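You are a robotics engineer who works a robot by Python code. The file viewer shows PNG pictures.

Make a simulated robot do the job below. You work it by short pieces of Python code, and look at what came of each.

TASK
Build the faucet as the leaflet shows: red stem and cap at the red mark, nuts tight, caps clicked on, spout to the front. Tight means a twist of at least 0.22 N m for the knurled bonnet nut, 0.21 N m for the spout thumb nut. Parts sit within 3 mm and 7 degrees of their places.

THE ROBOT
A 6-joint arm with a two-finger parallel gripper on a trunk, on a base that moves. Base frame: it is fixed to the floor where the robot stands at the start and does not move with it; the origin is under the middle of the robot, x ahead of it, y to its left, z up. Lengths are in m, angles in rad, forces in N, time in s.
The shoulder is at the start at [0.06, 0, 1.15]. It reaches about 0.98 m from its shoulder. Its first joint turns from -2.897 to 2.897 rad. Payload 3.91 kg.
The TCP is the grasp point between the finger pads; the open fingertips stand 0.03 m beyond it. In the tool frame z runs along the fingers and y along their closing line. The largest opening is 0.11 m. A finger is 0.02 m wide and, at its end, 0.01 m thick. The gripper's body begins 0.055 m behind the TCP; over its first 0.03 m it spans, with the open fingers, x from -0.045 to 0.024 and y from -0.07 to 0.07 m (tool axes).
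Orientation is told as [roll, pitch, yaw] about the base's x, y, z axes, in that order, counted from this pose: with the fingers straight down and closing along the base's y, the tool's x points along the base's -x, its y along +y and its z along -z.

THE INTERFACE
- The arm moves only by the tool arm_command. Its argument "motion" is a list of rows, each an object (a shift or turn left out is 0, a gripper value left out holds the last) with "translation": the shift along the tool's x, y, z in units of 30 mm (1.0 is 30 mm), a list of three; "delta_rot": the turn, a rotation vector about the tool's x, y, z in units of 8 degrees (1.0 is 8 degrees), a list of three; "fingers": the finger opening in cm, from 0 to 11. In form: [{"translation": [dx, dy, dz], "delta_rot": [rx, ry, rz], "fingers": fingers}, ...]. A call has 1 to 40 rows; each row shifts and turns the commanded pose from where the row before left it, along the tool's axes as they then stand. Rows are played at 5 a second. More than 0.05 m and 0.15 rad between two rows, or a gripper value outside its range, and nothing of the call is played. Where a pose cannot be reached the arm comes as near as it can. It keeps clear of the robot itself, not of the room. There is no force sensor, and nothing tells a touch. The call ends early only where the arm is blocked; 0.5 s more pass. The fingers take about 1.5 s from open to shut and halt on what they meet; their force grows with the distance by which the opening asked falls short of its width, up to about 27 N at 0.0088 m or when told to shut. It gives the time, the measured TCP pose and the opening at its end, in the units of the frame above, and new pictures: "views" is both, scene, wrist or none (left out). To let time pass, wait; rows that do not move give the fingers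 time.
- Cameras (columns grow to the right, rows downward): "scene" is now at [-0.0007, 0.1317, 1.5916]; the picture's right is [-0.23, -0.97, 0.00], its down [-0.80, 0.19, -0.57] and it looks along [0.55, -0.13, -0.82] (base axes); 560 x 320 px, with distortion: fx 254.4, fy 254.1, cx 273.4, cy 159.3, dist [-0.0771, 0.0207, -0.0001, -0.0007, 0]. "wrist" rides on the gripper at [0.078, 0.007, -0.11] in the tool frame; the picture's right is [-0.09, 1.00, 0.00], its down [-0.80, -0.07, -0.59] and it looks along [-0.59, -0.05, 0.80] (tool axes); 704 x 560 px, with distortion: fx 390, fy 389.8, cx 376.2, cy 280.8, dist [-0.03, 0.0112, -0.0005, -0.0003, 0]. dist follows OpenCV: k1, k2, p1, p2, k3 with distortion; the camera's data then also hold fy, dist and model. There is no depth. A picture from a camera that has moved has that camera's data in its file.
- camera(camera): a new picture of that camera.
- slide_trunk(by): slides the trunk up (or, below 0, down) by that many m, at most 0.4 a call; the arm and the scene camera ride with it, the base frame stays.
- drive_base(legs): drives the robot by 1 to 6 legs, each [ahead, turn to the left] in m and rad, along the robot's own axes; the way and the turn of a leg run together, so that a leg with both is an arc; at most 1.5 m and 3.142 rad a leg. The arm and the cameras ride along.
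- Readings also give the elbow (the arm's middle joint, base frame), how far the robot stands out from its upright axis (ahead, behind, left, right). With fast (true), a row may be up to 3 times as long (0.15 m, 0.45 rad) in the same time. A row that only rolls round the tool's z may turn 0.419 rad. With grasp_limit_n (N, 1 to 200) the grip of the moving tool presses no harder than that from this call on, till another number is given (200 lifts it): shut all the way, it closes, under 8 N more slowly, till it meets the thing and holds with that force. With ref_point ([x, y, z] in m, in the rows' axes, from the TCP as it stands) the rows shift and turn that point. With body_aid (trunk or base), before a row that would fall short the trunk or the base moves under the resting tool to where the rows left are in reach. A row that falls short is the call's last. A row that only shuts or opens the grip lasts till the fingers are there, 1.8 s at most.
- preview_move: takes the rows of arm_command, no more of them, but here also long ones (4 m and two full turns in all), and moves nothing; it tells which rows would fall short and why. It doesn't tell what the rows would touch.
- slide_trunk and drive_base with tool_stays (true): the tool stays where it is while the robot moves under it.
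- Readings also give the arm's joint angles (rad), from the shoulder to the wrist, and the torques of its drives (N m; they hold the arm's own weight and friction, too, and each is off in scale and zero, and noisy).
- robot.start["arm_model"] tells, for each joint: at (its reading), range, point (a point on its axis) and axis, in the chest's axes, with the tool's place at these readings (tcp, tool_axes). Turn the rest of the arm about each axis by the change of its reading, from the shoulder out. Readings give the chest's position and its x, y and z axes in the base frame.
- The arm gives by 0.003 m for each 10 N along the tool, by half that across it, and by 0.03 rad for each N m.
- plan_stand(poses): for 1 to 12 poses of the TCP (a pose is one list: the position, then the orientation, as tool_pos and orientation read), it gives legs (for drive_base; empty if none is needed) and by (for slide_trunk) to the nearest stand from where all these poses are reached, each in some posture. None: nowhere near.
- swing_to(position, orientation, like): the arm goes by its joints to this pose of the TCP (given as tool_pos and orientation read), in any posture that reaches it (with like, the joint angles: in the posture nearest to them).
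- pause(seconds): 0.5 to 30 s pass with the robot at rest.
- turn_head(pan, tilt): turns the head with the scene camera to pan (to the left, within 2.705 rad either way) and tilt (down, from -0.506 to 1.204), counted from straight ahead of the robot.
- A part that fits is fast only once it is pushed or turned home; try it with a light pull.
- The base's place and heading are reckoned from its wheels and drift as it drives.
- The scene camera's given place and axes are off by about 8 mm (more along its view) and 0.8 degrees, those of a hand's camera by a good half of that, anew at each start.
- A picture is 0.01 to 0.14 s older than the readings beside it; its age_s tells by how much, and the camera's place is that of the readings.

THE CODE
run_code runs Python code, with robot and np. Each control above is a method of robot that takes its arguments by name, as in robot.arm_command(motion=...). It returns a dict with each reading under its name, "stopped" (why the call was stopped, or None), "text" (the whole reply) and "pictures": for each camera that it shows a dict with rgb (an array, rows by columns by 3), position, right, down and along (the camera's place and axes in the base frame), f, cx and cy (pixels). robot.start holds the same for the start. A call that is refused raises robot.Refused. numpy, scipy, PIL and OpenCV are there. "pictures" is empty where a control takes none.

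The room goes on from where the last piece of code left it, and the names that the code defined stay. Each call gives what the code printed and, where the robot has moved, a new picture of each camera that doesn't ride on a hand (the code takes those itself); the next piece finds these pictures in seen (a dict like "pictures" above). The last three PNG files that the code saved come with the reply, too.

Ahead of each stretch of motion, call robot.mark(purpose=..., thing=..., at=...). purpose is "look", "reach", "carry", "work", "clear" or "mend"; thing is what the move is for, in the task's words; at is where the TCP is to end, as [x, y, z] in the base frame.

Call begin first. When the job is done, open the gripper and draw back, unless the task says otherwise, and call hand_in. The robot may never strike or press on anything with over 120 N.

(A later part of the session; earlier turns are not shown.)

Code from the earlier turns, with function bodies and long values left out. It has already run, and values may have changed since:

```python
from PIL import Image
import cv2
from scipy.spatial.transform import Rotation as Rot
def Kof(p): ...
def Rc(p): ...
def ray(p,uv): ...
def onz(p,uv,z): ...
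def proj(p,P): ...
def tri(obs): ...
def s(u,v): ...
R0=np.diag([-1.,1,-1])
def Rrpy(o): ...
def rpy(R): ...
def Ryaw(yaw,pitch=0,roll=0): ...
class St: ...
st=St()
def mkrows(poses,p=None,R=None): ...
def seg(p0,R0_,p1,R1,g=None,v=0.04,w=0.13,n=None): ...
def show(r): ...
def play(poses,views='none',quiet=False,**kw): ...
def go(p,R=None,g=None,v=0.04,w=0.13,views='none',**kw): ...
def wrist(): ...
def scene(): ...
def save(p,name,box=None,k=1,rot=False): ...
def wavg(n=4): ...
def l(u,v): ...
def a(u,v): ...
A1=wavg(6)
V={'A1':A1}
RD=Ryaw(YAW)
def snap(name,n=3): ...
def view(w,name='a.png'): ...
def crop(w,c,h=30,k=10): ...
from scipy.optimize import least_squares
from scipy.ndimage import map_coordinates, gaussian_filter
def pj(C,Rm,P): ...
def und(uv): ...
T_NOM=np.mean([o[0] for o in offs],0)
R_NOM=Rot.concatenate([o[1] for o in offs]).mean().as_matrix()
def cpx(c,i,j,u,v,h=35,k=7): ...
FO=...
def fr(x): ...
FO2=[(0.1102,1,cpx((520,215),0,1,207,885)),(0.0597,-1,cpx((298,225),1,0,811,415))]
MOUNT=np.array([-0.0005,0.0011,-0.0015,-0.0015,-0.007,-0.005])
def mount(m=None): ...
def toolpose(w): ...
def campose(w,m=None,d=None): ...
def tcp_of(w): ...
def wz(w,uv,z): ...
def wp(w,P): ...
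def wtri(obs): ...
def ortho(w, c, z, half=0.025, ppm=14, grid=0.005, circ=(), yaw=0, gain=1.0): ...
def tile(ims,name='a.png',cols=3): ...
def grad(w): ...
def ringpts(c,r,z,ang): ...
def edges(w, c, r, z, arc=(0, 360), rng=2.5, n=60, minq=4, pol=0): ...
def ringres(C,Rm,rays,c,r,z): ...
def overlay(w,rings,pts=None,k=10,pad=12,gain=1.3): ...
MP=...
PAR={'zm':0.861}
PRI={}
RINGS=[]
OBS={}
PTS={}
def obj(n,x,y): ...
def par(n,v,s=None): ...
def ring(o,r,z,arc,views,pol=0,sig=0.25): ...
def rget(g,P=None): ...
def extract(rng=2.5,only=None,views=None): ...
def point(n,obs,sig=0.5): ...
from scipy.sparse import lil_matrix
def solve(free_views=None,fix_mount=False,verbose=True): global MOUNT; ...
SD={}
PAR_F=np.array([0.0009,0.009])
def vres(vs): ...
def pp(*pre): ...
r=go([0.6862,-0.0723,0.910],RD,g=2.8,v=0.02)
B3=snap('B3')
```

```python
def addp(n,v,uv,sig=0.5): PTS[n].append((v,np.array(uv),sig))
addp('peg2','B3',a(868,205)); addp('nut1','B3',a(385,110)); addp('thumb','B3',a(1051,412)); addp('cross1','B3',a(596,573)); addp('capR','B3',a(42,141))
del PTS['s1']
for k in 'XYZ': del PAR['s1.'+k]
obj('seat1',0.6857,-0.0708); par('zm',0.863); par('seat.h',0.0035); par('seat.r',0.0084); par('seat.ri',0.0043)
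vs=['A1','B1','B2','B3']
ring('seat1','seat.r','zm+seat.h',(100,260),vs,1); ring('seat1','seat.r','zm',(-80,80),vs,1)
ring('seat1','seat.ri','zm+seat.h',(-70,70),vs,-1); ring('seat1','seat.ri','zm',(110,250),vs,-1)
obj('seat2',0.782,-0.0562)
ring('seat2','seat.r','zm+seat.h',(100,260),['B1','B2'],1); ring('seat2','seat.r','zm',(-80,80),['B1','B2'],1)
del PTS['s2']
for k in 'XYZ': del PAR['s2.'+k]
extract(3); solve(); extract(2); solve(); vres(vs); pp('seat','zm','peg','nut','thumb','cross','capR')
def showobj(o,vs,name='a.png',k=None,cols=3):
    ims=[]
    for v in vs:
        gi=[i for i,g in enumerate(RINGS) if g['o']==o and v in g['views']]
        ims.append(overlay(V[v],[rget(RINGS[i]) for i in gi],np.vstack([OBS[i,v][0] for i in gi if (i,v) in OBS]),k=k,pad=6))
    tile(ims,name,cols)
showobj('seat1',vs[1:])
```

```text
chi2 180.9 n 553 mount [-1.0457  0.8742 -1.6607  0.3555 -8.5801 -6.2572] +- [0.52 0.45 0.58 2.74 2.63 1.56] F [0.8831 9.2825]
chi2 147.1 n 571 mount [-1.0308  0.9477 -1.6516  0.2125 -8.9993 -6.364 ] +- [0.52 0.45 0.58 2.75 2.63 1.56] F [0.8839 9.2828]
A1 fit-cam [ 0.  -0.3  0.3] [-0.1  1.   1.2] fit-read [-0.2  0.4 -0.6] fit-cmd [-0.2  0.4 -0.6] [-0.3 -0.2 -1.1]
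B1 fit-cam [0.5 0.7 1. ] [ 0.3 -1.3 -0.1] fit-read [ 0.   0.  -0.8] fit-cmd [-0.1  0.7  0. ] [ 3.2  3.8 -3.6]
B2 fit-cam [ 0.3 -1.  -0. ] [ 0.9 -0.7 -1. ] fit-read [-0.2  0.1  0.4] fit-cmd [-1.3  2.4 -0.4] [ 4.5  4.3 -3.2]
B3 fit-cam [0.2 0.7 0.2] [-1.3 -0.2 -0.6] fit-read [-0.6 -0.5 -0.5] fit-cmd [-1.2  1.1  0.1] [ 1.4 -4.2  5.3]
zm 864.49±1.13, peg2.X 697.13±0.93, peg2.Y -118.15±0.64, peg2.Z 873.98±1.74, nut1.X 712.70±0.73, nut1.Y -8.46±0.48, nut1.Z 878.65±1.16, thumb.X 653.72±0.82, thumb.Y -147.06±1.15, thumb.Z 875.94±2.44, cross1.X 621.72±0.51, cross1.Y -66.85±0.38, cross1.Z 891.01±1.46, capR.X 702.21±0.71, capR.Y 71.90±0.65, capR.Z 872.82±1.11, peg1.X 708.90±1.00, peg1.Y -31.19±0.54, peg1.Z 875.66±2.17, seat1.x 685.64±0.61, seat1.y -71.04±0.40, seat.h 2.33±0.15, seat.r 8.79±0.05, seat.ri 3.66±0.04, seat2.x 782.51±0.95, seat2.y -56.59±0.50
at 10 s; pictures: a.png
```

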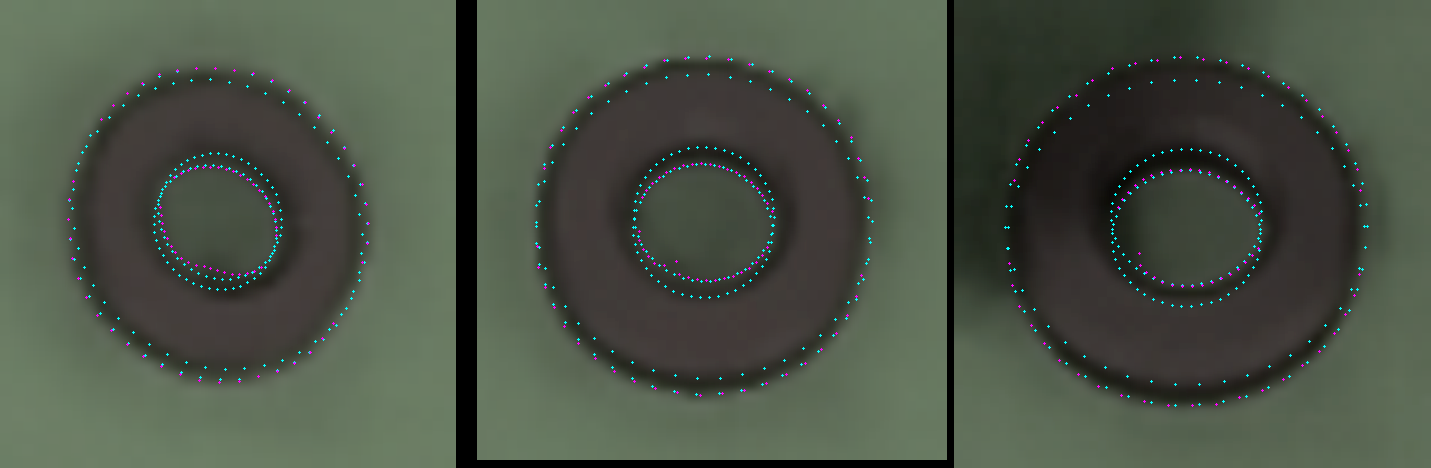

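```python
r=go([0.6866,-0.0722,0.8940],RD,v=0.01)
snap('B4',2)
r=play([(st.p,st.R,0)],grasp_limit_n=8)
B5=snap('B5',2); print(r['text'])
def tipview(w,k=7,box=(325,175,430,275)): return np.array(Image.fromarray((255*(w['rgb']/255.)**(1/1.4)).astype(np.uint8)).crop(box).resize(((box[2]-box[0])*k,(box[3]-box[1])*k),Image.BICUBIC).rotate(180))
tile([tipview(V['B4']),tipview(B5)])
```

```text
t 10.9 pos [0.6871, -0.0717, 0.8937] rpy [ 0.11 -0.29  8.25] w 0.028 stop None err mm [ 0.5  0.5 -0.3]
t 12.1 pos [0.6865, -0.0712, 0.8934] rpy [-0.34 -0.17  8.37] w 0.0172 stop None err mm [-0.1  1.  -0.6]
clock: 12.1
tool_pos: [0.6865, -0.0712, 0.8934]
orientation: [-0.006, -0.003, 0.146]
gripper_width: 0.0172
joint angles: [0.323, 0.721, 0.0, 2.021, -0.009, 0.396, -0.319]
joint torques: [0.12, -18.99, 0.73, -4.88, -0.21, -0.12, 0.11]
elbow: [0.5125, -0.0398, 1.4237]
joints allow a turn about the tool's z of: [3.316, -2.618]
trunk travel left (down, up): [-0.575, 0.035]
robot x, y, heading: [0.1619, 0.008, 0.135]
stands out: [0.562, 0.26, 0.263, 0.263]
chest position: [0.1626, 0.0071, 1.1503]
chest axes: [[0.9902, 0.1397, -0.0001], [-0.1397, 0.9902, 0.0], [0.0001, 0.0001, 1.0]]
head pan, tilt: [-0.237, 0.963]
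at 12 s; pictures: scene, a.png
```

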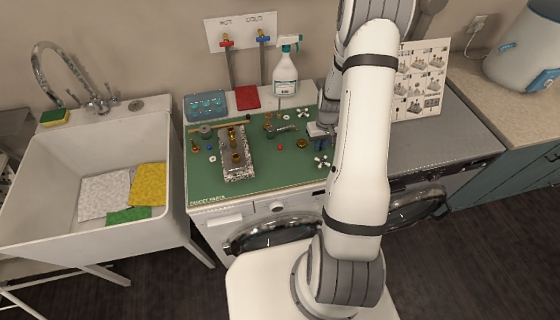

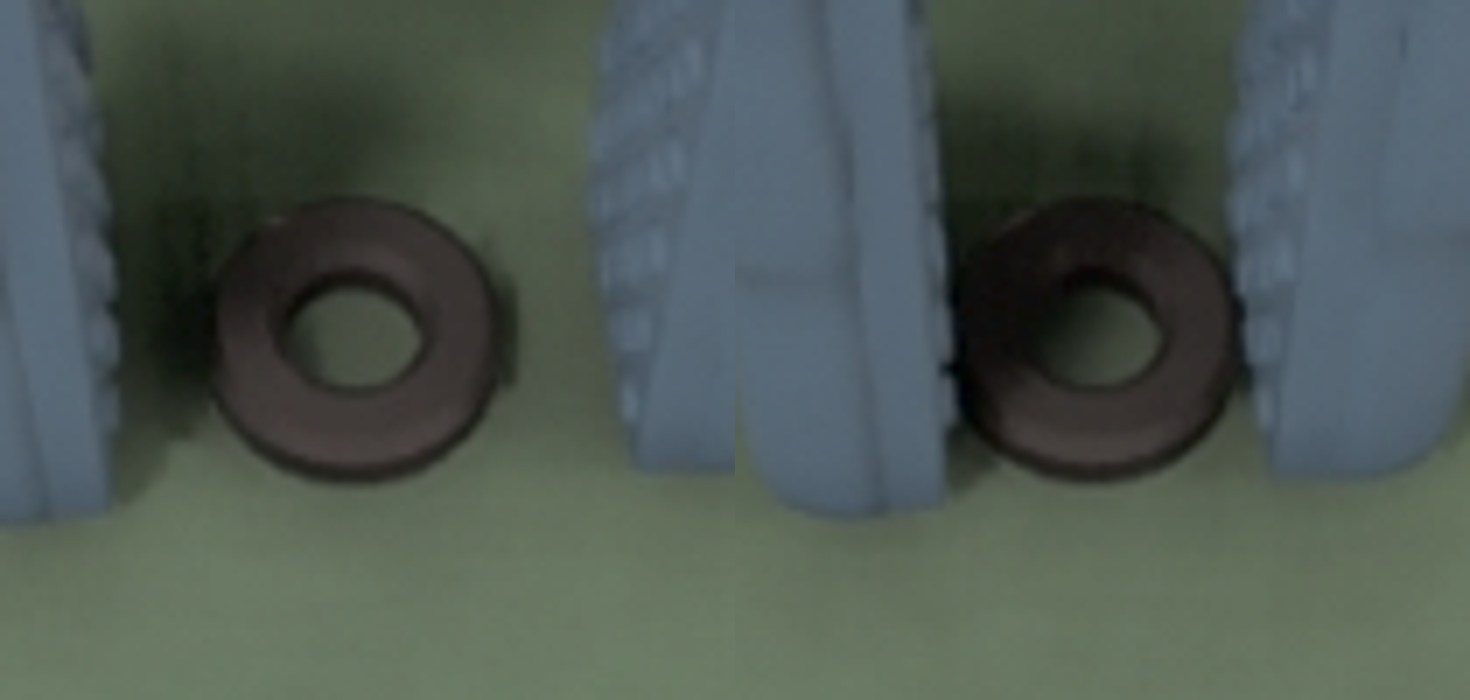

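```python
from scipy.spatial.transform import Slerp
def curve(wps,R1=None,g=None,v=0.04,w=0.13,blend=0.03,v0=0.012,v1=0.012,acc=0.012,rspan=(0.1,0.9),gat=0.0):
    # rounded polyline from the commanded pose through wps, eased at both ends; turn spread over rspan of the way
    P=[st.p.copy()]+[np.array(q,float) for q in wps]; pts=[P[0]]
    for i in range(1,len(P)-1):
        a_,b_=P[i-1]-P[i],P[i+1]-P[i]; la,lb=np.linalg.norm(a_),np.linalg.norm(b_)
        A=P[i]+a_/la*min(blend,la*.5); B=P[i]+b_/lb*min(blend,lb*.5)
        pts+=[(1-t)**2*A+2*t*(1-t)*P[i]+t*t*B for t in np.linspace(0,1,12)]
    pts.append(P[-1]); pts=np.array(pts); sl=np.r_[0,np.cumsum(np.linalg.norm(np.diff(pts,axis=0),axis=1))]; L=sl[-1]
    R1=st.R if R1 is None else R1
    rv=R1 if np.ndim(R1)==1 else Rot.from_matrix(R1@st.R.T).as_rotvec(); ang=np.linalg.norm(rv)
    ss=np.linspace(0,L,600); fr_=np.clip((ss/L-rspan[0])/(rspan[1]-rspan[0]),0,1)
    vel=np.minimum(v,np.minimum(np.sqrt(v0**2+2*acc*ss),np.sqrt(v1**2+2*acc*(L-ss))))
    dt=np.maximum(np.diff(ss)/vel[1:],np.diff(fr_)*ang/w); T=np.r_[0,np.cumsum(dt)]; n=max(1,int(np.ceil(T[-1])))
    out=[]
    for t in np.arange(1,n+1)*T[-1]/n:
        s_=np.interp(t,T,ss); f_=np.interp(t,T,fr_)
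        out.append((np.array([np.interp(s_,sl,pts[:,k]) for k in range(3)]),Rot.from_rotvec(rv*f_).as_matrix()@st.R,g if s_>=gat*L else None))
    return out
def fly(wps,R1=None,g=None,views='none',**kw): return play(curve(wps,R1,g,**kw),views)
robot.mark(purpose='carry',thing='black seat washer to the red valve',at=[0.632,0.233,0.952])
r=fly([[0.6866,-0.0722,0.96],[0.64,0.15,1.04]],RD)
C1=snap('C1'); view(C1,'a.png')
r=fly([[0.632,0.23,1.0]],RD)
C2=snap('C2'); view(C2,'b.png')
```

```text
t 14.5 pos [0.6389, 0.1517, 1.0386] rpy [-0.4  -0.17  8.42] w 0.0172 stop None err mm [-1.1  1.7 -1.4]
t 15.9 pos [0.6326, 0.2308, 1.0006] rpy [-0.29 -0.23  8.42] w 0.0172 stop None err mm [0.6 0.8 0.6]
at 16 s; pictures: scene, a.png, b.png
```

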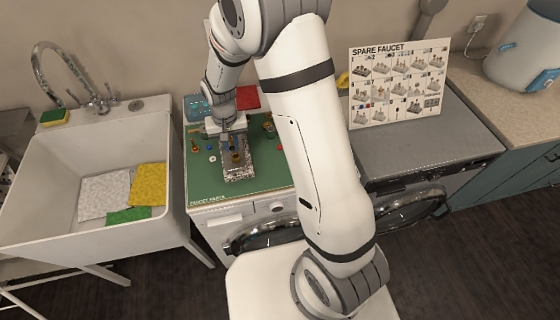

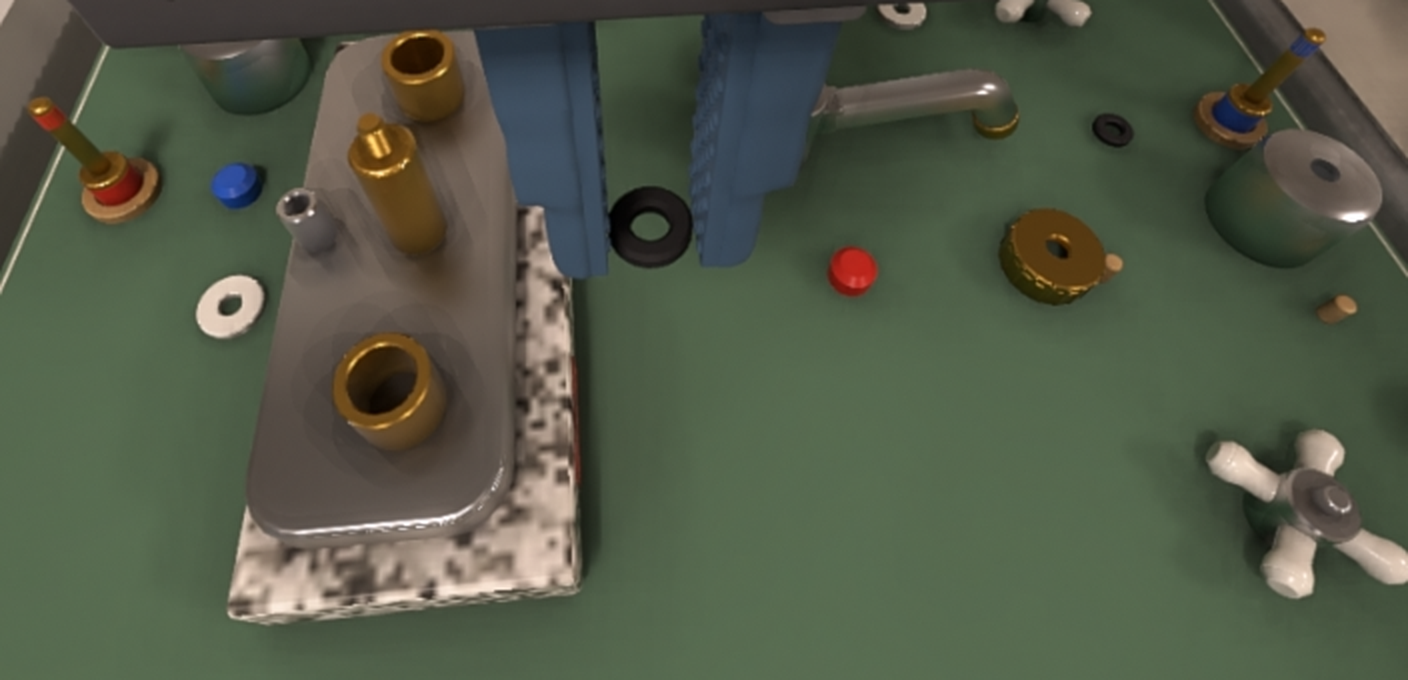

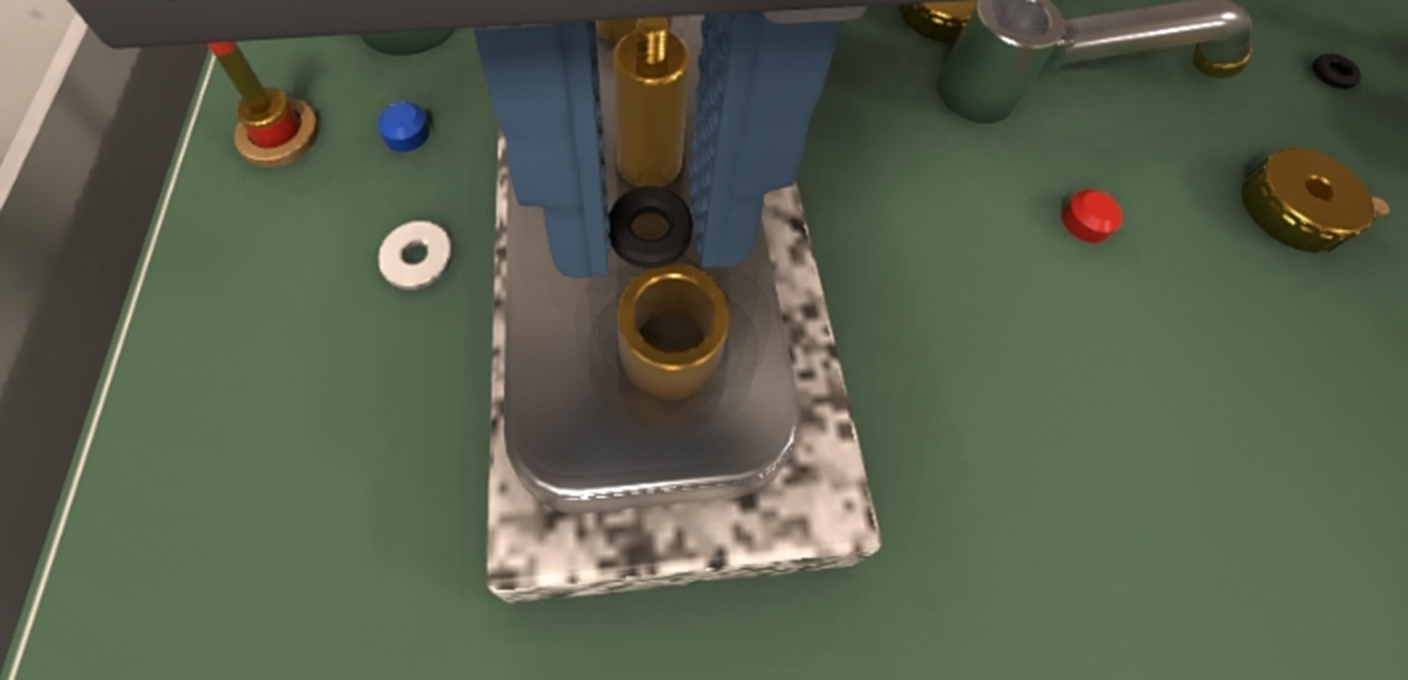

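```python
addp('capR','C1',a(853,265)); addp('capR','C2',a(1096,209)); addp('nut1','C1',a(1058,246)); addp('nut1','C2',a(1319,187)); addp('peg2','C1',a(1346,304)); addp('cross1','C1',a(1337,499)); addp('peg1','C1',a(1114,263))
point('ww1p',[('A1',a(239,357)),('C1',a(230,306)),('C2',a(414,254))],0.4)
point('capB',[('A1',a(240,257)),('C1',a(234,179)),('C2',a(402,118))],0.5)
point('blk1',[('A1',a(242,578)),('C1',a(229,612)),('C2',a(488,587))],0.7)
point('blk2',[('A1',a(490,561)),('C1',a(579,588)),('C2',a(880,547))],0.7)
point('stemRtop',[('A1',a(96,214)),('C1',a(40,106))],0.6)
point('sock',[('A1',a(285,294)),('C1',a(297,205))],0.6)
print(wtri([(A1,a(347,420)),(C1,a(384,381)),(C2,a(673,317))]))
print(wtri([(A1,a(377,172)),(C1,a(420,55))]))
print('post',wtri([(C1,a(370,122)),(C2,a(651,24))]),wtri([(C1,a(384,152)),(C2,a(650,57))]))
X=wtri([(A1,a(347,420)),(C1,a(384,381)),(C2,a(673,317))])[0]
tile([ortho(V[v],X,X[2],0.02,12) for v in ('A1','C1','C2')],'a.png')
save(C2,'b.png',box=(300,110,440,335),k=6,rot=True)
```

```text
(array([0.6295, 0.2244, 0.929 ]), [1.09, 0.66, 0.48])
(array([0.7431, 0.2384, 0.9392]), [0.72, 0.72])
post (array([0.6906, 0.2343, 0.969 ]), [0.82, 0.82]) (array([0.6905, 0.2341, 0.9554]), [0.11, 0.11])
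at 16 s; pictures: a.png, b.png
```

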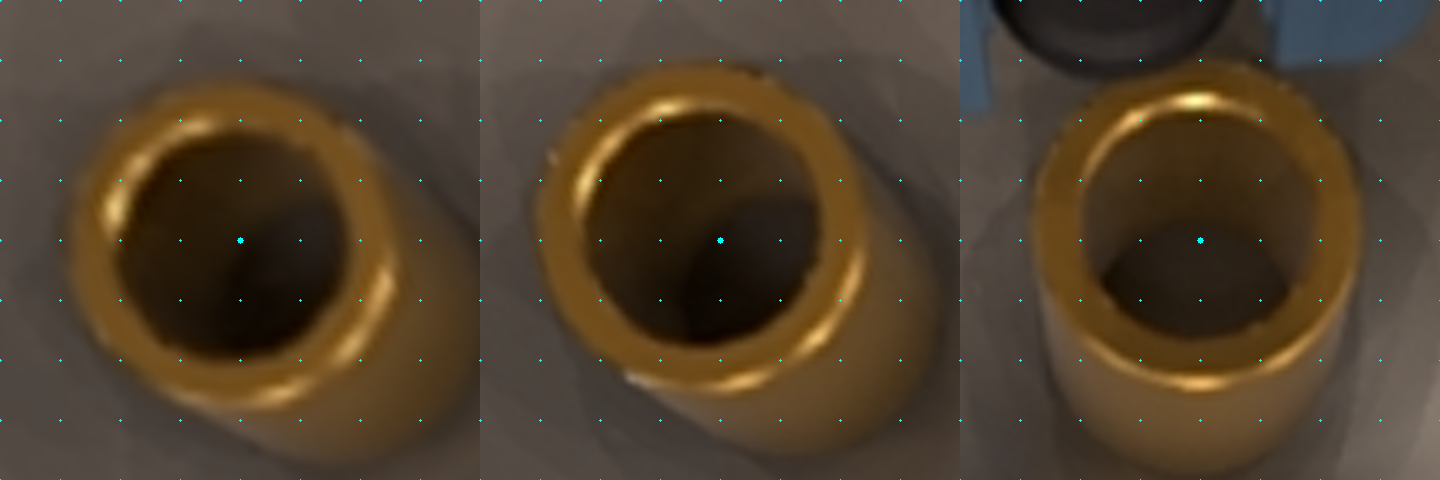

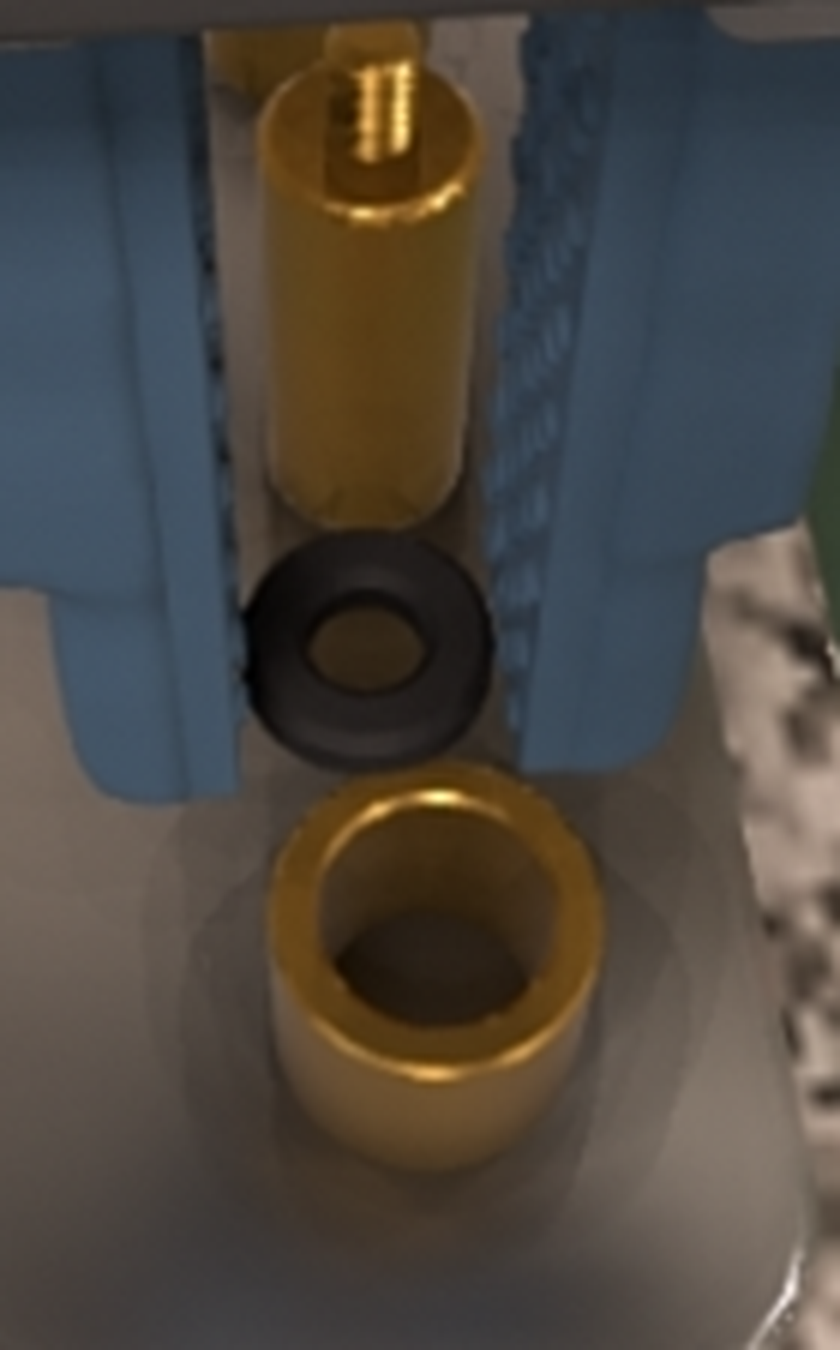

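```python
solve(); pp('blk','ww1','zm')
def patch(w,c,z,half,ppm):
    n=int(2*half*1000*ppm)+1; t=(np.arange(n)-(n-1)/2)/ppm/1000; a_,b_=np.meshgrid(t,t,indexing='ij')
    uv=wp(w,np.c_[(c[0]+a_).ravel(),(c[1]+b_).ravel(),np.full(n*n,z)]).astype(np.float32).reshape(n,n,2)
    if 'gray' not in w: w['gray']=cv2.cvtColor(w['rgb'],cv2.COLOR_RGB2GRAY).astype(np.float32)
    ok=uv[...,0].min()>1 and uv[...,0].max()<702 and uv[...,1].min()>1 and uv[...,1].max()<330
    return cv2.remap(w['gray'],uv[...,0],uv[...,1],cv2.INTER_CUBIC),ok
zb=(PAR['blk1.Z']+PAR['blk2.Z'])/2; cB=np.array([0.69,0.234])
tile([ortho(V[v],(0.66,0.225),zb,0.1,3.6,grid=0.01,yaw=8) for v in ('C1','C2')],'a.png')
```

```text
chi2 186.2 n 659 mount [ -0.8994   1.1586  -1.6043  -0.6711 -10.4408  -5.1343] +- [0.51 0.38 0.58 2.66 2.18 1.36] F [0.8891 9.2987]
zm 864.02±0.98, ww1p.X 673.63±1.22, ww1p.Y 313.80±1.18, ww1p.Z 864.35±2.45, blk1.X 573.60±0.66, blk1.Y 266.09±0.91, blk1.Z 887.86±2.53, blk2.X 586.75±0.66, blk2.Y 166.53±0.56, blk2.Z 882.62±2.15
at 16 s; pictures: a.png
```

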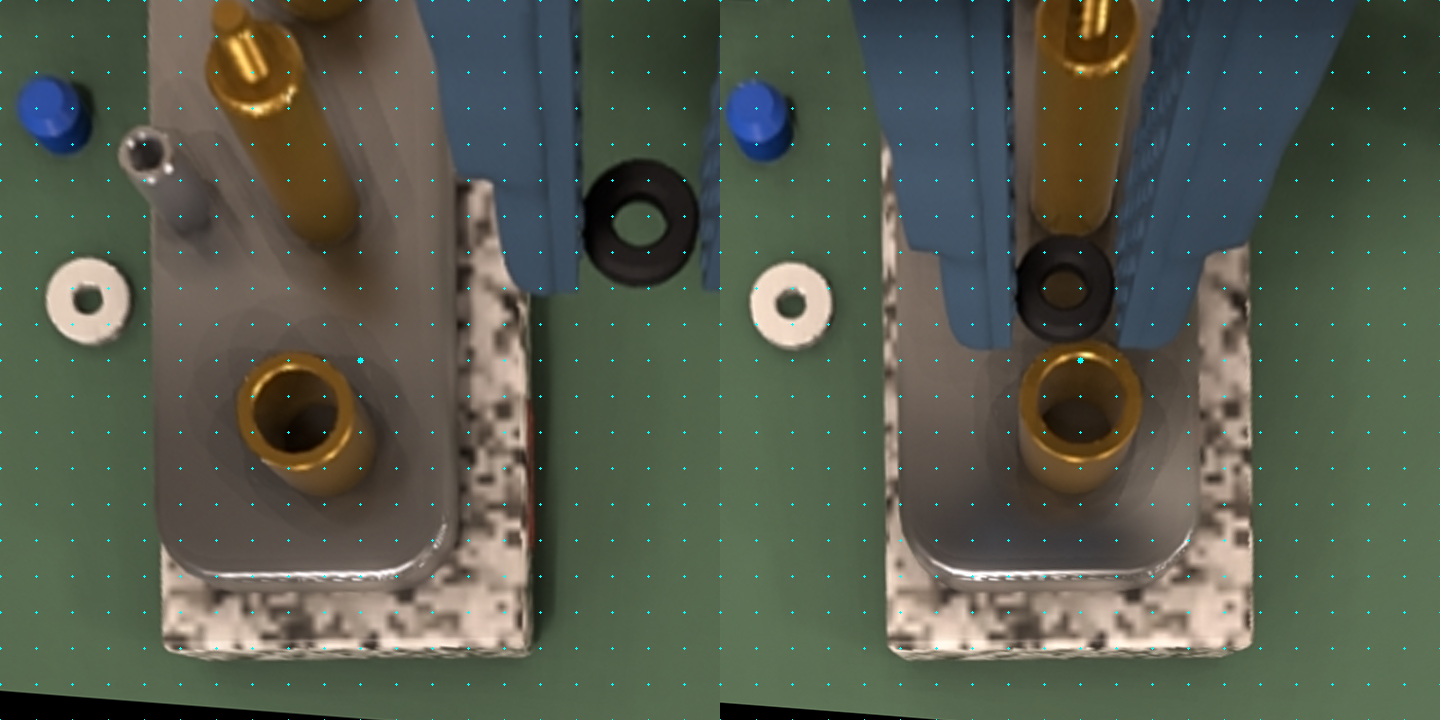

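```python
def loc(c,a_,b_,yaw=8.0):
    cy,sy=np.cos(np.radians(yaw)),np.sin(np.radians(yaw)); return np.array([c[0]+cy*a_-sy*b_,c[1]+sy*a_+cy*b_])
GF={}
def newfeat(n,v,xy,z):
    uv=wp(V[v],[xy[0],xy[1],z])[0]; GF[n]=(v,uv)
    PTS[n]=[(v,uv,0.25)]; PAR[n+'.X'],PAR[n+'.Y'],PAR[n+'.Z']=xy[0],xy[1],z
def track(v,srch=0.004,thr=0.88,verbose=True):
    k=0
    for n,(rv,ruv) in GF.items():
        if rv==v: continue
        PTS[n]=[o for o in PTS[n] if o[0]!=v]
        z=PAR[n+'.Z']; c=wz(V[rv],ruv,z); T,ok1=patch(V[rv],c,z,0.005,4); _,ok2=patch(V[v],c,z,0.005,4); I,_=patch(V[v],c,z,0.005+srch,4)
        if not(ok1 and ok2): continue
        m=cv2.matchTemplate(gaussian_filter(I,1.2),gaussian_filter(T,1.2),cv2.TM_CCOEFF_NORMED); i,j=np.unravel_index(m.argmax(),m.shape)
        if m[i,j]<thr or not(0<i<len(m)-1 and 0<j<len(m)-1): continue
        di=.5*(m[i-1,j]-m[i+1,j])/(m[i-1,j]-2*m[i,j]+m[i+1,j]); dj=.5*(m[i,j-1]-m[i,j+1])/(m[i,j-1]-2*m[i,j]+m[i,j+1])
        q=c+np.array([i+di-(len(m)-1)/2,j+dj-(len(m)-1)/2,0])/4000
        PTS[n].append((v,wp(V[v],q)[0],0.25)); k+=1
    if verbose: print(v,'tracked',k)
    return k
c0=(0.66,0.225)
for i,b_ in enumerate([0.045,0.03,0.015,0,-0.015,-0.028,-0.04]): newfeat('g%d'%i,'C2',loc(c0,-0.0735,b_),zb)
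for i,a_ in enumerate([-0.06,-0.045,-0.03,-0.015,0.0,0.015]): newfeat('h%d'%i,'C2',loc(c0,a_,-0.0405),zb)
track('C1'); track('A1')
for n in ('blk1','blk2'): PTS[n]=[(v,uv,1.5) for v,uv,_ in PTS[n]]
solve(); pp('g0','g3','g6','h2','h5','zm')
_edges=edges
def grad(w):
    if w.get('mode')=='brass':
        if 'smb' not in w:
            f=w['rgb'].astype(float); w['smb']=[gaussian_filter((f[...,0]-f[...,2])/(f[...,0]+f[...,2]+30)*200,0.6)]
        return w['smb']
    if 'sm' not in w: w['sm']=[gaussian_filter(w['rgb'][...,c].astype(float),0.6) for c in range(3)]
    return w['sm']
def edges(w,c,r,z,arc=(0,360),rng=2.5,n=60,minq=3,pol=0):
    w['mode']='brass' if abs(pol)==2 else None
    return _edges(w,c,r,z,arc,rng,n,minq,int(np.sign(pol)))
for w in V.values(): w.pop('sm',None)
X=wtri([(A1,a(347,420)),(C1,a(384,381)),(C2,a(673,317))])[0]; print(X)
obj('vR',0.6305,0.2245); par('zv',0.927); par('v.r',0.0135); par('v.ri',0.0098)
ring('vR','v.r','zv',(100,260),['A1','C1','C2'],-2,0.35); ring('vR','v.ri','zv',(-90,90),['A1','C1','C2'],1,0.35)
XB=wz(C1,a(420,55),0.927); print(XB); obj('vB',*XB[:2])
ring('vB','v.r','zv',(100,260),['C1'],-2,0.35); ring('vB','v.ri','zv',(-90,90),['C1'],1,0.35)
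extract(3.5); solve(); extract(2); solve(); pp('v','zv','zm','seat'); vres(['A1','C1','C2'])
showobj('vR',['A1','C1','C2'])
```

```text
C1 tracked 13
A1 tracked 13
chi2 267.5 n 776 mount [ -0.8938   1.1952  -1.5844  -0.7775 -10.6572  -5.1494] +- [0.51 0.36 0.57 2.63 2.09 1.36] F [0.8864 9.2981]
zm 864.05±0.97, g0.X 580.25±0.60, g0.Y 258.53±0.59, g0.Z 891.06±1.56, g3.X 586.53±0.57, g3.Y 215.04±0.44, g3.Z 890.00±1.51, g6.X 592.00±0.55, g6.Y 176.15±0.45, g6.Z 889.60±1.52, h2.X 633.51±0.59, h2.Y 182.11±0.39, h2.Z 892.02±1.11, h5.X 676.51±0.67, h5.Y 188.32±0.41, h5.Z 892.62±1.11
[0.6291 0.224  0.9303]
[0.7525 0.2438 0.927 ]
chi2 521.8 n 947 mount [-0.8382  0.9873 -1.5764 -1.0046 -9.4377 -4.7491] +- [0.49 0.35 0.57 2.45 2.05 1.34] F [0.8862 9.3009]
chi2 240.4 n 965 mount [-0.7326  1.0446 -1.5287 -1.7427 -9.7418 -4.6805] +- [0.48 0.35 0.57 2.43 2.04 1.33] F [0.8874 9.3051]
zm 863.70±0.96, seat1.x 686.20±0.56, seat1.y -70.96±0.37, seat.h 2.42±0.15, seat.r 8.84±0.04, seat.ri 3.67±0.03, seat2.x 783.56±0.82, seat2.y -56.63±0.44, vR.x 628.65±0.55, vR.y 223.93±0.42, zv 934.05±0.98, v.r 13.31±0.10, v.ri 9.60±0.07, vB.x 747.06±0.91, vB.y 242.08±0.52
A1 fit-cam [0.1 0.  0.7] [0.6 1.3 1.1] fit-read [-0.1  0.7 -0.1] fit-cmd [-0.1  0.7 -0.1] [ 0.5  0.1 -1.2]
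C1 fit-cam [-0.1  0.2 -1.5] [-0.   0.2  0.5] fit-read [ 0.4 -0.5  0.7] fit-cmd [-0.7  1.2 -0.7] [-6.2 -4.5  5.9]
C2 fit-cam [-0.5 -0.6  0.6] [-1.  -0.6  0.6] fit-read [-1.1 -0.5 -0.7] fit-cmd [-0.5  0.3 -0.1] [-4.1 -4.6  6. ]
at 16 s; pictures: a.png
```

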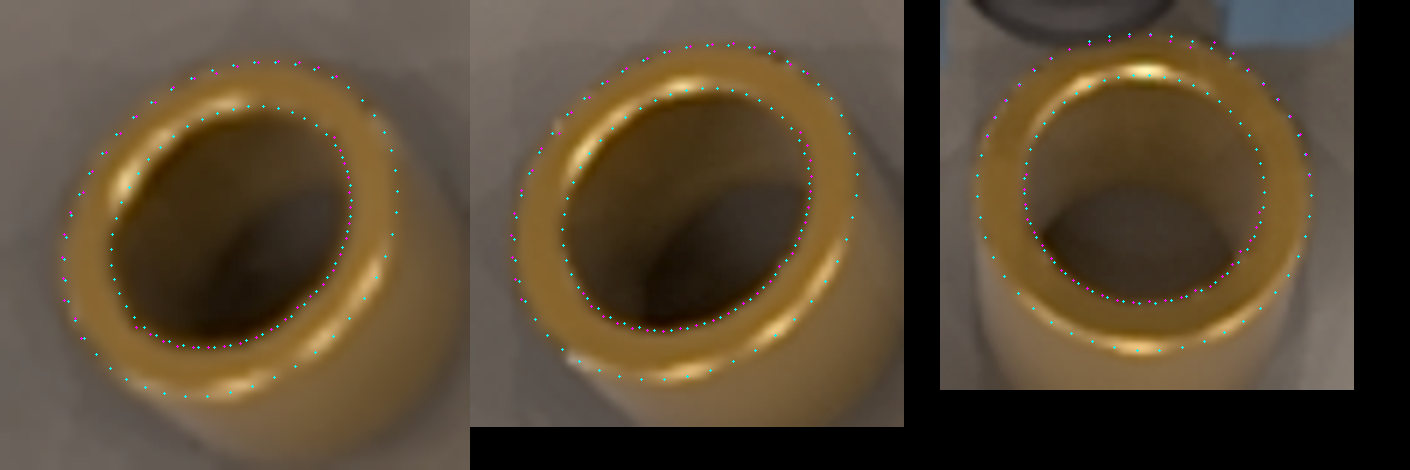

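```python
def toolview(w):
    # the same picture, with the tool as the frame: x ahead (away from the camera), y left, z up, origin at the TCP
    t={'rgb':w['rgb'],'tp':(np.zeros(3),R0.copy())}; return t
def fitrings(w,c,z,spec,free_z=False,rngs=(3,2,1.5),dz=0,show_=None,free_r=False):
    # spec: list of (r, dz, arc, pol)
    x=np.array([c[0],c[1],z,0.0]); C,Rm=campose(w)
    for rng in rngs:
        E=[edges(w,x[:2],r+x[3],x[2]+h,arc,rng,72,pol=pol) for r,h,arc,pol in spec]; Ry=[und(e) if len(e) else np.zeros((0,3)) for e in E]
        def f(y): return np.r_[np.concatenate([ringres(C,Rm,q,y[:2],r+y[3],y[2]+h) for q,(r,h,_,_) in zip(Ry,spec)]),(y[2]-z)/(0.05 if free_z else 1e-5),y[3]/(0.01 if free_r else 1e-6)]
        so=least_squares(f,x,loss='soft_l1',f_scale=0.3,x_scale=1e-3); x=so.x
    if show_ is not None: show_.append(overlay(w,[(x[:2],r+x[3],x[2]+h) for r,h,_,_ in spec],np.vstack(E),k=None,pad=8))
    return x if free_r else x[:3],round(float(np.sqrt(np.mean(so.fun[:-2]**2))),2),len(so.fun)-2
def seatspec(): return [(PAR['seat.r'],PAR['seat.h'],(115,245),1),(PAR['seat.r'],0,(-65,65),1),(PAR['seat.ri'],PAR['seat.h'],(-70,70),-1),(PAR['seat.ri'],0,(110,250),-1)]
ims=[]
for v in ('B4','B5','C1'):
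    print(v,fitrings(toolview(V[v]),(0,0),-0.03,seatspec(),False),fitrings(toolview(V[v]),(0,0),-0.03,seatspec(),True,show_=ims))
tile(ims,'a.png')
for v in ('B4','B5'): print(tcp_of(V[v])[0],V[v]['tcp'])
```

```text
Traceback (most recent call last):
  File "code22", line 7, in fitrings
    x=np.array([c[0],c[1],z,0.0]); C,Rm=campose(w)
                                        ~~~~~~~^^^
  File "code13", line 10, in campose
    p,Rt=w.setdefault('tp',toolpose(w)); d=w.get('d',np.zeros(6)) if d is None else d
                           ~~~~~~~~^^^
  File "code13", line 8, in toolpose
    Rt=Rc(w)@R_NOM.T; return w['position']-Rt@T_NOM, Rt
       ~~^^^
  File "code2", line 7, in Rc
    M=np.array([p['right'],p['down'],p['along']]).T
                ~^^^^^^^^^
KeyError: 'right'
at 16 s; pictures: none, as the robot has not moved
```

```python
def _tp(w):
    if 'tp' not in w: w['tp']=toolpose(w)
    return w['tp']
def campose(w,m=None,d=None):
    p,Rt=_tp(w); d=w.get('d',np.zeros(6)) if d is None else d
    Rt=Rot.from_rotvec(d[3:]).as_matrix()@Rt; p=p+d[:3]
    T,Rm=mount(m); return p+Rt@T, Rt@Rm
def tcp_of(w):
    p,Rt=_tp(w); d=w.get('d',np.zeros(6)); return p+d[:3],Rot.from_rotvec(d[3:]).as_matrix()@Rt
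ims=[]
for v in ('B4','B5','C1'):
    print(v,fitrings(toolview(V[v]),(0,0),-0.03,seatspec(),False),fitrings(toolview(V[v]),(0,0),-0.03,seatspec(),True,show_=ims))
tile(ims,'a.png')
for v in ('B4','B5'): print(tcp_of(V[v])[0],V[v]['tcp'])
```

```text
B4 (array([-0.0001,  0.0002, -0.03  ]), 0.27, 99) (array([-0.0004,  0.0003, -0.0294]), 0.22, 98)
B5 (array([-0.0001, -0.0001, -0.03  ]), 0.33, 90) (array([ 0.0004, -0.0002, -0.0309]), 0.4, 93)
C1 (array([-0.0001,  0.    , -0.03  ]), 0.43, 108) (array([ 0.0005, -0.0001, -0.0311]), 0.42, 108)
[ 0.687  -0.0723  0.8925] [ 0.6871 -0.0717  0.8937]
[ 0.6855 -0.0707  0.8947] [ 0.6865 -0.0712  0.8934]
at 16 s; pictures: a.png
```

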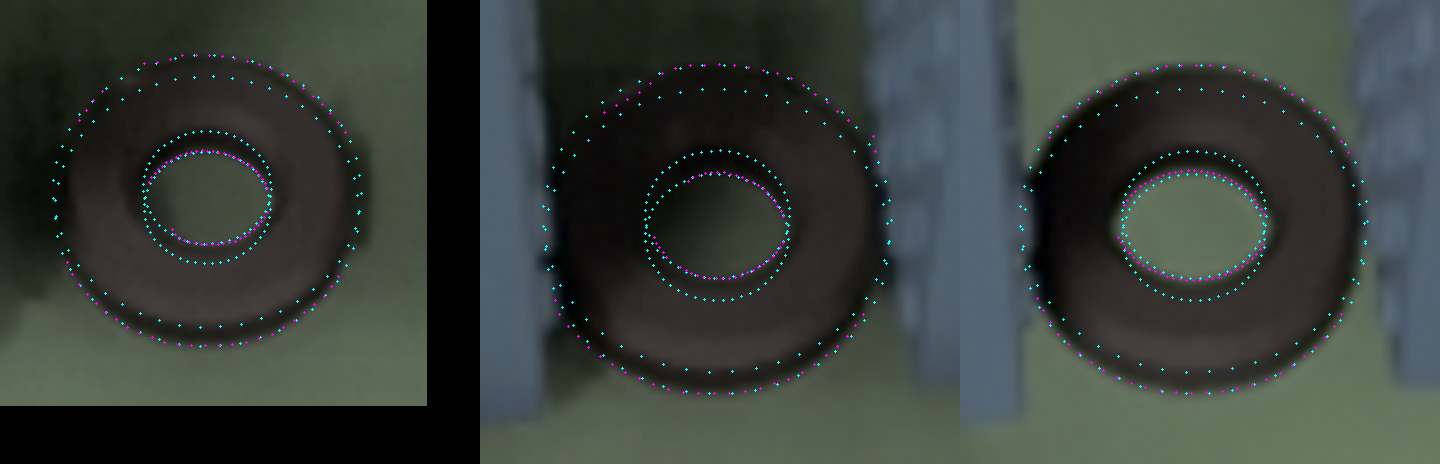

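```python
import time
def addview(o,v):
    for g in RINGS:
        if g['o']==o and v not in g['views']: g['views'].append(v)
def intool(w,P):
    # a world point in the tool's own frame (x ahead of the camera, y left, z up), mm
    p,Rt=tcp_of(w); return (R0@Rt.T@(np.array(P)-p)*1e3).round(2)
def P3(o,z): return np.array([PAR[o+'.x'],PAR[o+'.y'],PAR[z] if isinstance(z,str) else z])
r=fly([[0.6290,0.2237,0.969]],RD,v=0.015,v0=0.008,v1=0.006)
C3=snap('C3'); track('C3')
ring('vR','v.ri','zv',(-70,70),['C3'],1,0.35)
t0=time.time(); solve(); extract(2,views=['C3']); solve(); print(time.time()-t0)
vres(['C3']); pp('v','zv'); print('bore in tool',intool(C3,P3('vR','zv')))
tile([overlay(C3,[(P3('vR','zv'),PAR['v.r'],PAR['zv']),(P3('vR','zv'),PAR['v.ri'],PAR['zv'])],k=10,pad=20)],'a.png')
```

```text
t 16.9 pos [0.628, 0.2247, 0.9674] rpy [-0.29 -0.23  8.42] w 0.0172 stop None err mm [-1.   1.  -1.6]
C3 tracked 12
chi2 248.0 n 1001 mount [ -0.773    1.0998  -1.5473  -1.5009 -10.0477  -4.9586] +- [0.48 0.34 0.57 2.36 1.94 1.26] F [0.8884 9.3027]
chi2 251.8 n 1013 mount [-0.7916  1.0713 -1.5566 -1.3572 -9.8979 -4.8856] +- [0.48 0.33 0.57 2.36 1.93 1.26] F [0.888  9.3024]
5.088490724563599
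C3 fit-cam [ 0.5 -1.2  0.6] [ 0.9  0.3 -0.6] fit-read [0.1 0.2 0.8] fit-cmd [-0.9  1.2 -0.8] [-4.3 -3.7  6.3]
vR.x 628.74±0.50, vR.y 224.31±0.34, zv 933.06±0.87, v.r 13.39±0.09, v.ri 9.62±0.07, vB.x 747.58±0.82, vB.y 242.57±0.44
bore in tool [  0.45  -0.49 -35.12]
at 17 s; pictures: scene, a.png
```

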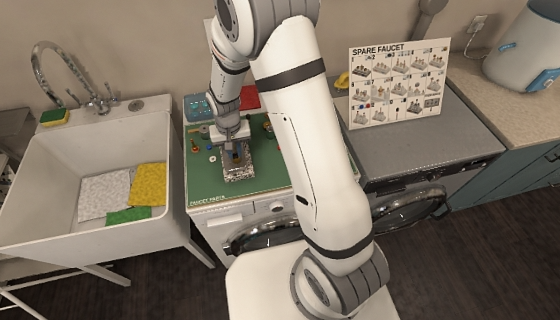

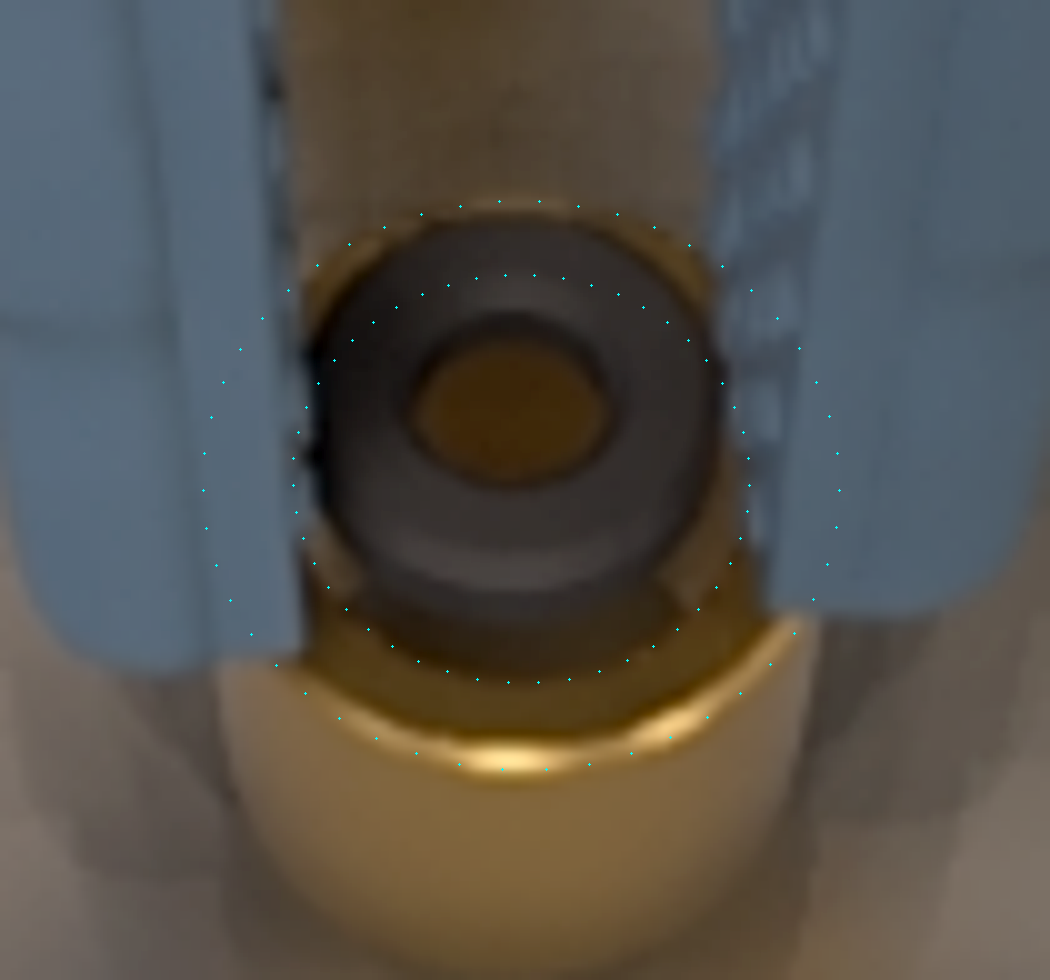

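```python
def nudge(d,g=None,v=0.008,R=None,**kw):
    # d in mm along the tool's own ahead/left/up
    return go(st.p+st.R@R0@np.array(d)/1e3,R,g=g,v=v,**kw)
def localize(v,srch=0.004,use=None,verbose=True):
    # pose of one view against the fixed map (granite patches and listed rings)
    w=V[v]; k=track(v,srch,verbose=False)
    ob=[(np.array([PAR[n+'.'+c] for c in 'XYZ']),uv,sg) for n,l in PTS.items() for vv,uv,sg in l if vv==v and len(l)>2]
    def f(d):
        p,Rt=_tp(w); p=p+d[:3]; Rt=Rot.from_rotvec(d[3:]).as_matrix()@Rt; cp=campose(w,None,d)
        o=[d[:3]/0.0008,d[3:]/0.002,(p-w['tcp'])/0.0008,Rot.from_matrix(Rt@w['R'].T).as_rotvec()/0.002]
        for X,uv,sg in ob:
            r_=(pj(*cp,X)[0]-uv)/sg; o.append(r_/(1+(r_/2)**2)**.25)
        return np.concatenate(o)
    so=least_squares(f,np.zeros(6),x_scale=1e-3); w['d']=so.x
    if verbose: print(v,'patches',k,'rms',np.sqrt(np.mean(so.fun[12:]**2)).round(2) if ob else None,end=' | '); vres([v])
r=nudge([0.55,-0.5,-4.6])
C4=snap('C4',2); localize('C4'); print('bore in tool',intool(C4,P3('vR','zv')))
tile([overlay(C4,[(P3('vR','zv'),PAR['v.r'],PAR['zv']),(P3('vR','zv'),PAR['v.ri'],PAR['zv'])],k=10,pad=10)],'a.png')
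```

```text
t 17.4 pos [0.6282, 0.2248, 0.9636] rpy [-0.29 -0.11  8.42] w 0.0172 stop None err mm [-1.4  1.5 -0.8]
C4 patches 12 rms 0.41 | C4 fit-cam [ 0.4  0.5 -0.3] [-0.  -0.7 -0.1] fit-read [ 0.6 -0.3  0.5] fit-cmd [-0.8  1.2 -0.3] [-4.5 -2.9  7.2]
bore in tool [ -0.18   0.01 -31.02]
at 17 s; pictures: scene, a.png
```

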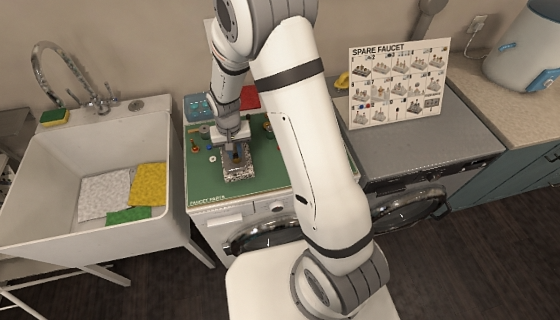

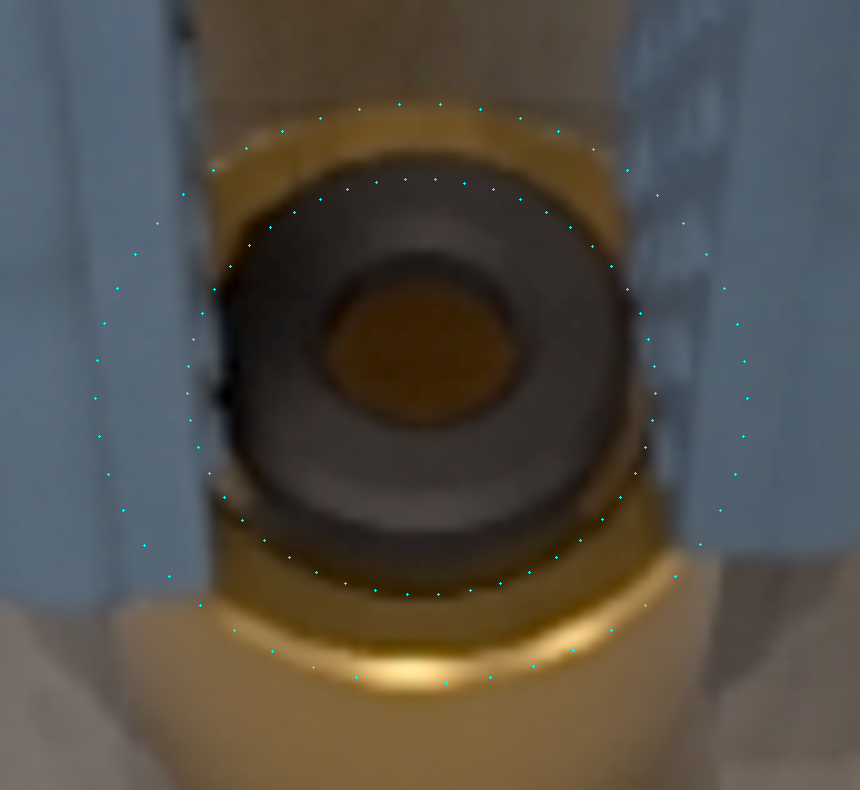

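```python
robot.mark(purpose='clear',thing='black seat washer in the red valve',at=[0.665,0.215,1.03])
r=play([(st.p,st.R,2.8)])
C5=snap('C5',1)
r=fly([[st.p[0],st.p[1],1.005],[0.668,0.212,1.03]],RD)
C6=snap('C6',3); view(C6,'a.png'); localize('C6')
tile([tipview(C5,k=6),overlay(C6,[(P3('vR','zv'),PAR['v.r'],PAR['zv'])],k=10,pad=8,gain=2.0)],'b.png')
```

```text
t 18.2 pos [0.6284, 0.2243, 0.9636] rpy [-0.23 -0.23  8.42] w 0.0274 stop None err mm [-1.2  1.  -0.8]
t 19.6 pos [0.6668, 0.2115, 1.0296] rpy [-0.23 -0.23  8.42] w 0.0277 stop None err mm [-1.2 -0.5 -0.4]
C6 patches 6 rms 0.4 | C6 fit-cam [0.5 0.1 0.3] [-0.  -0.8 -0.2] fit-read [-0.1  0.9 -0.5] fit-cmd [-1.3  0.4 -0.9] [-2.4 -4.1  6.8]
at 20 s; pictures: scene, a.png, b.png
```

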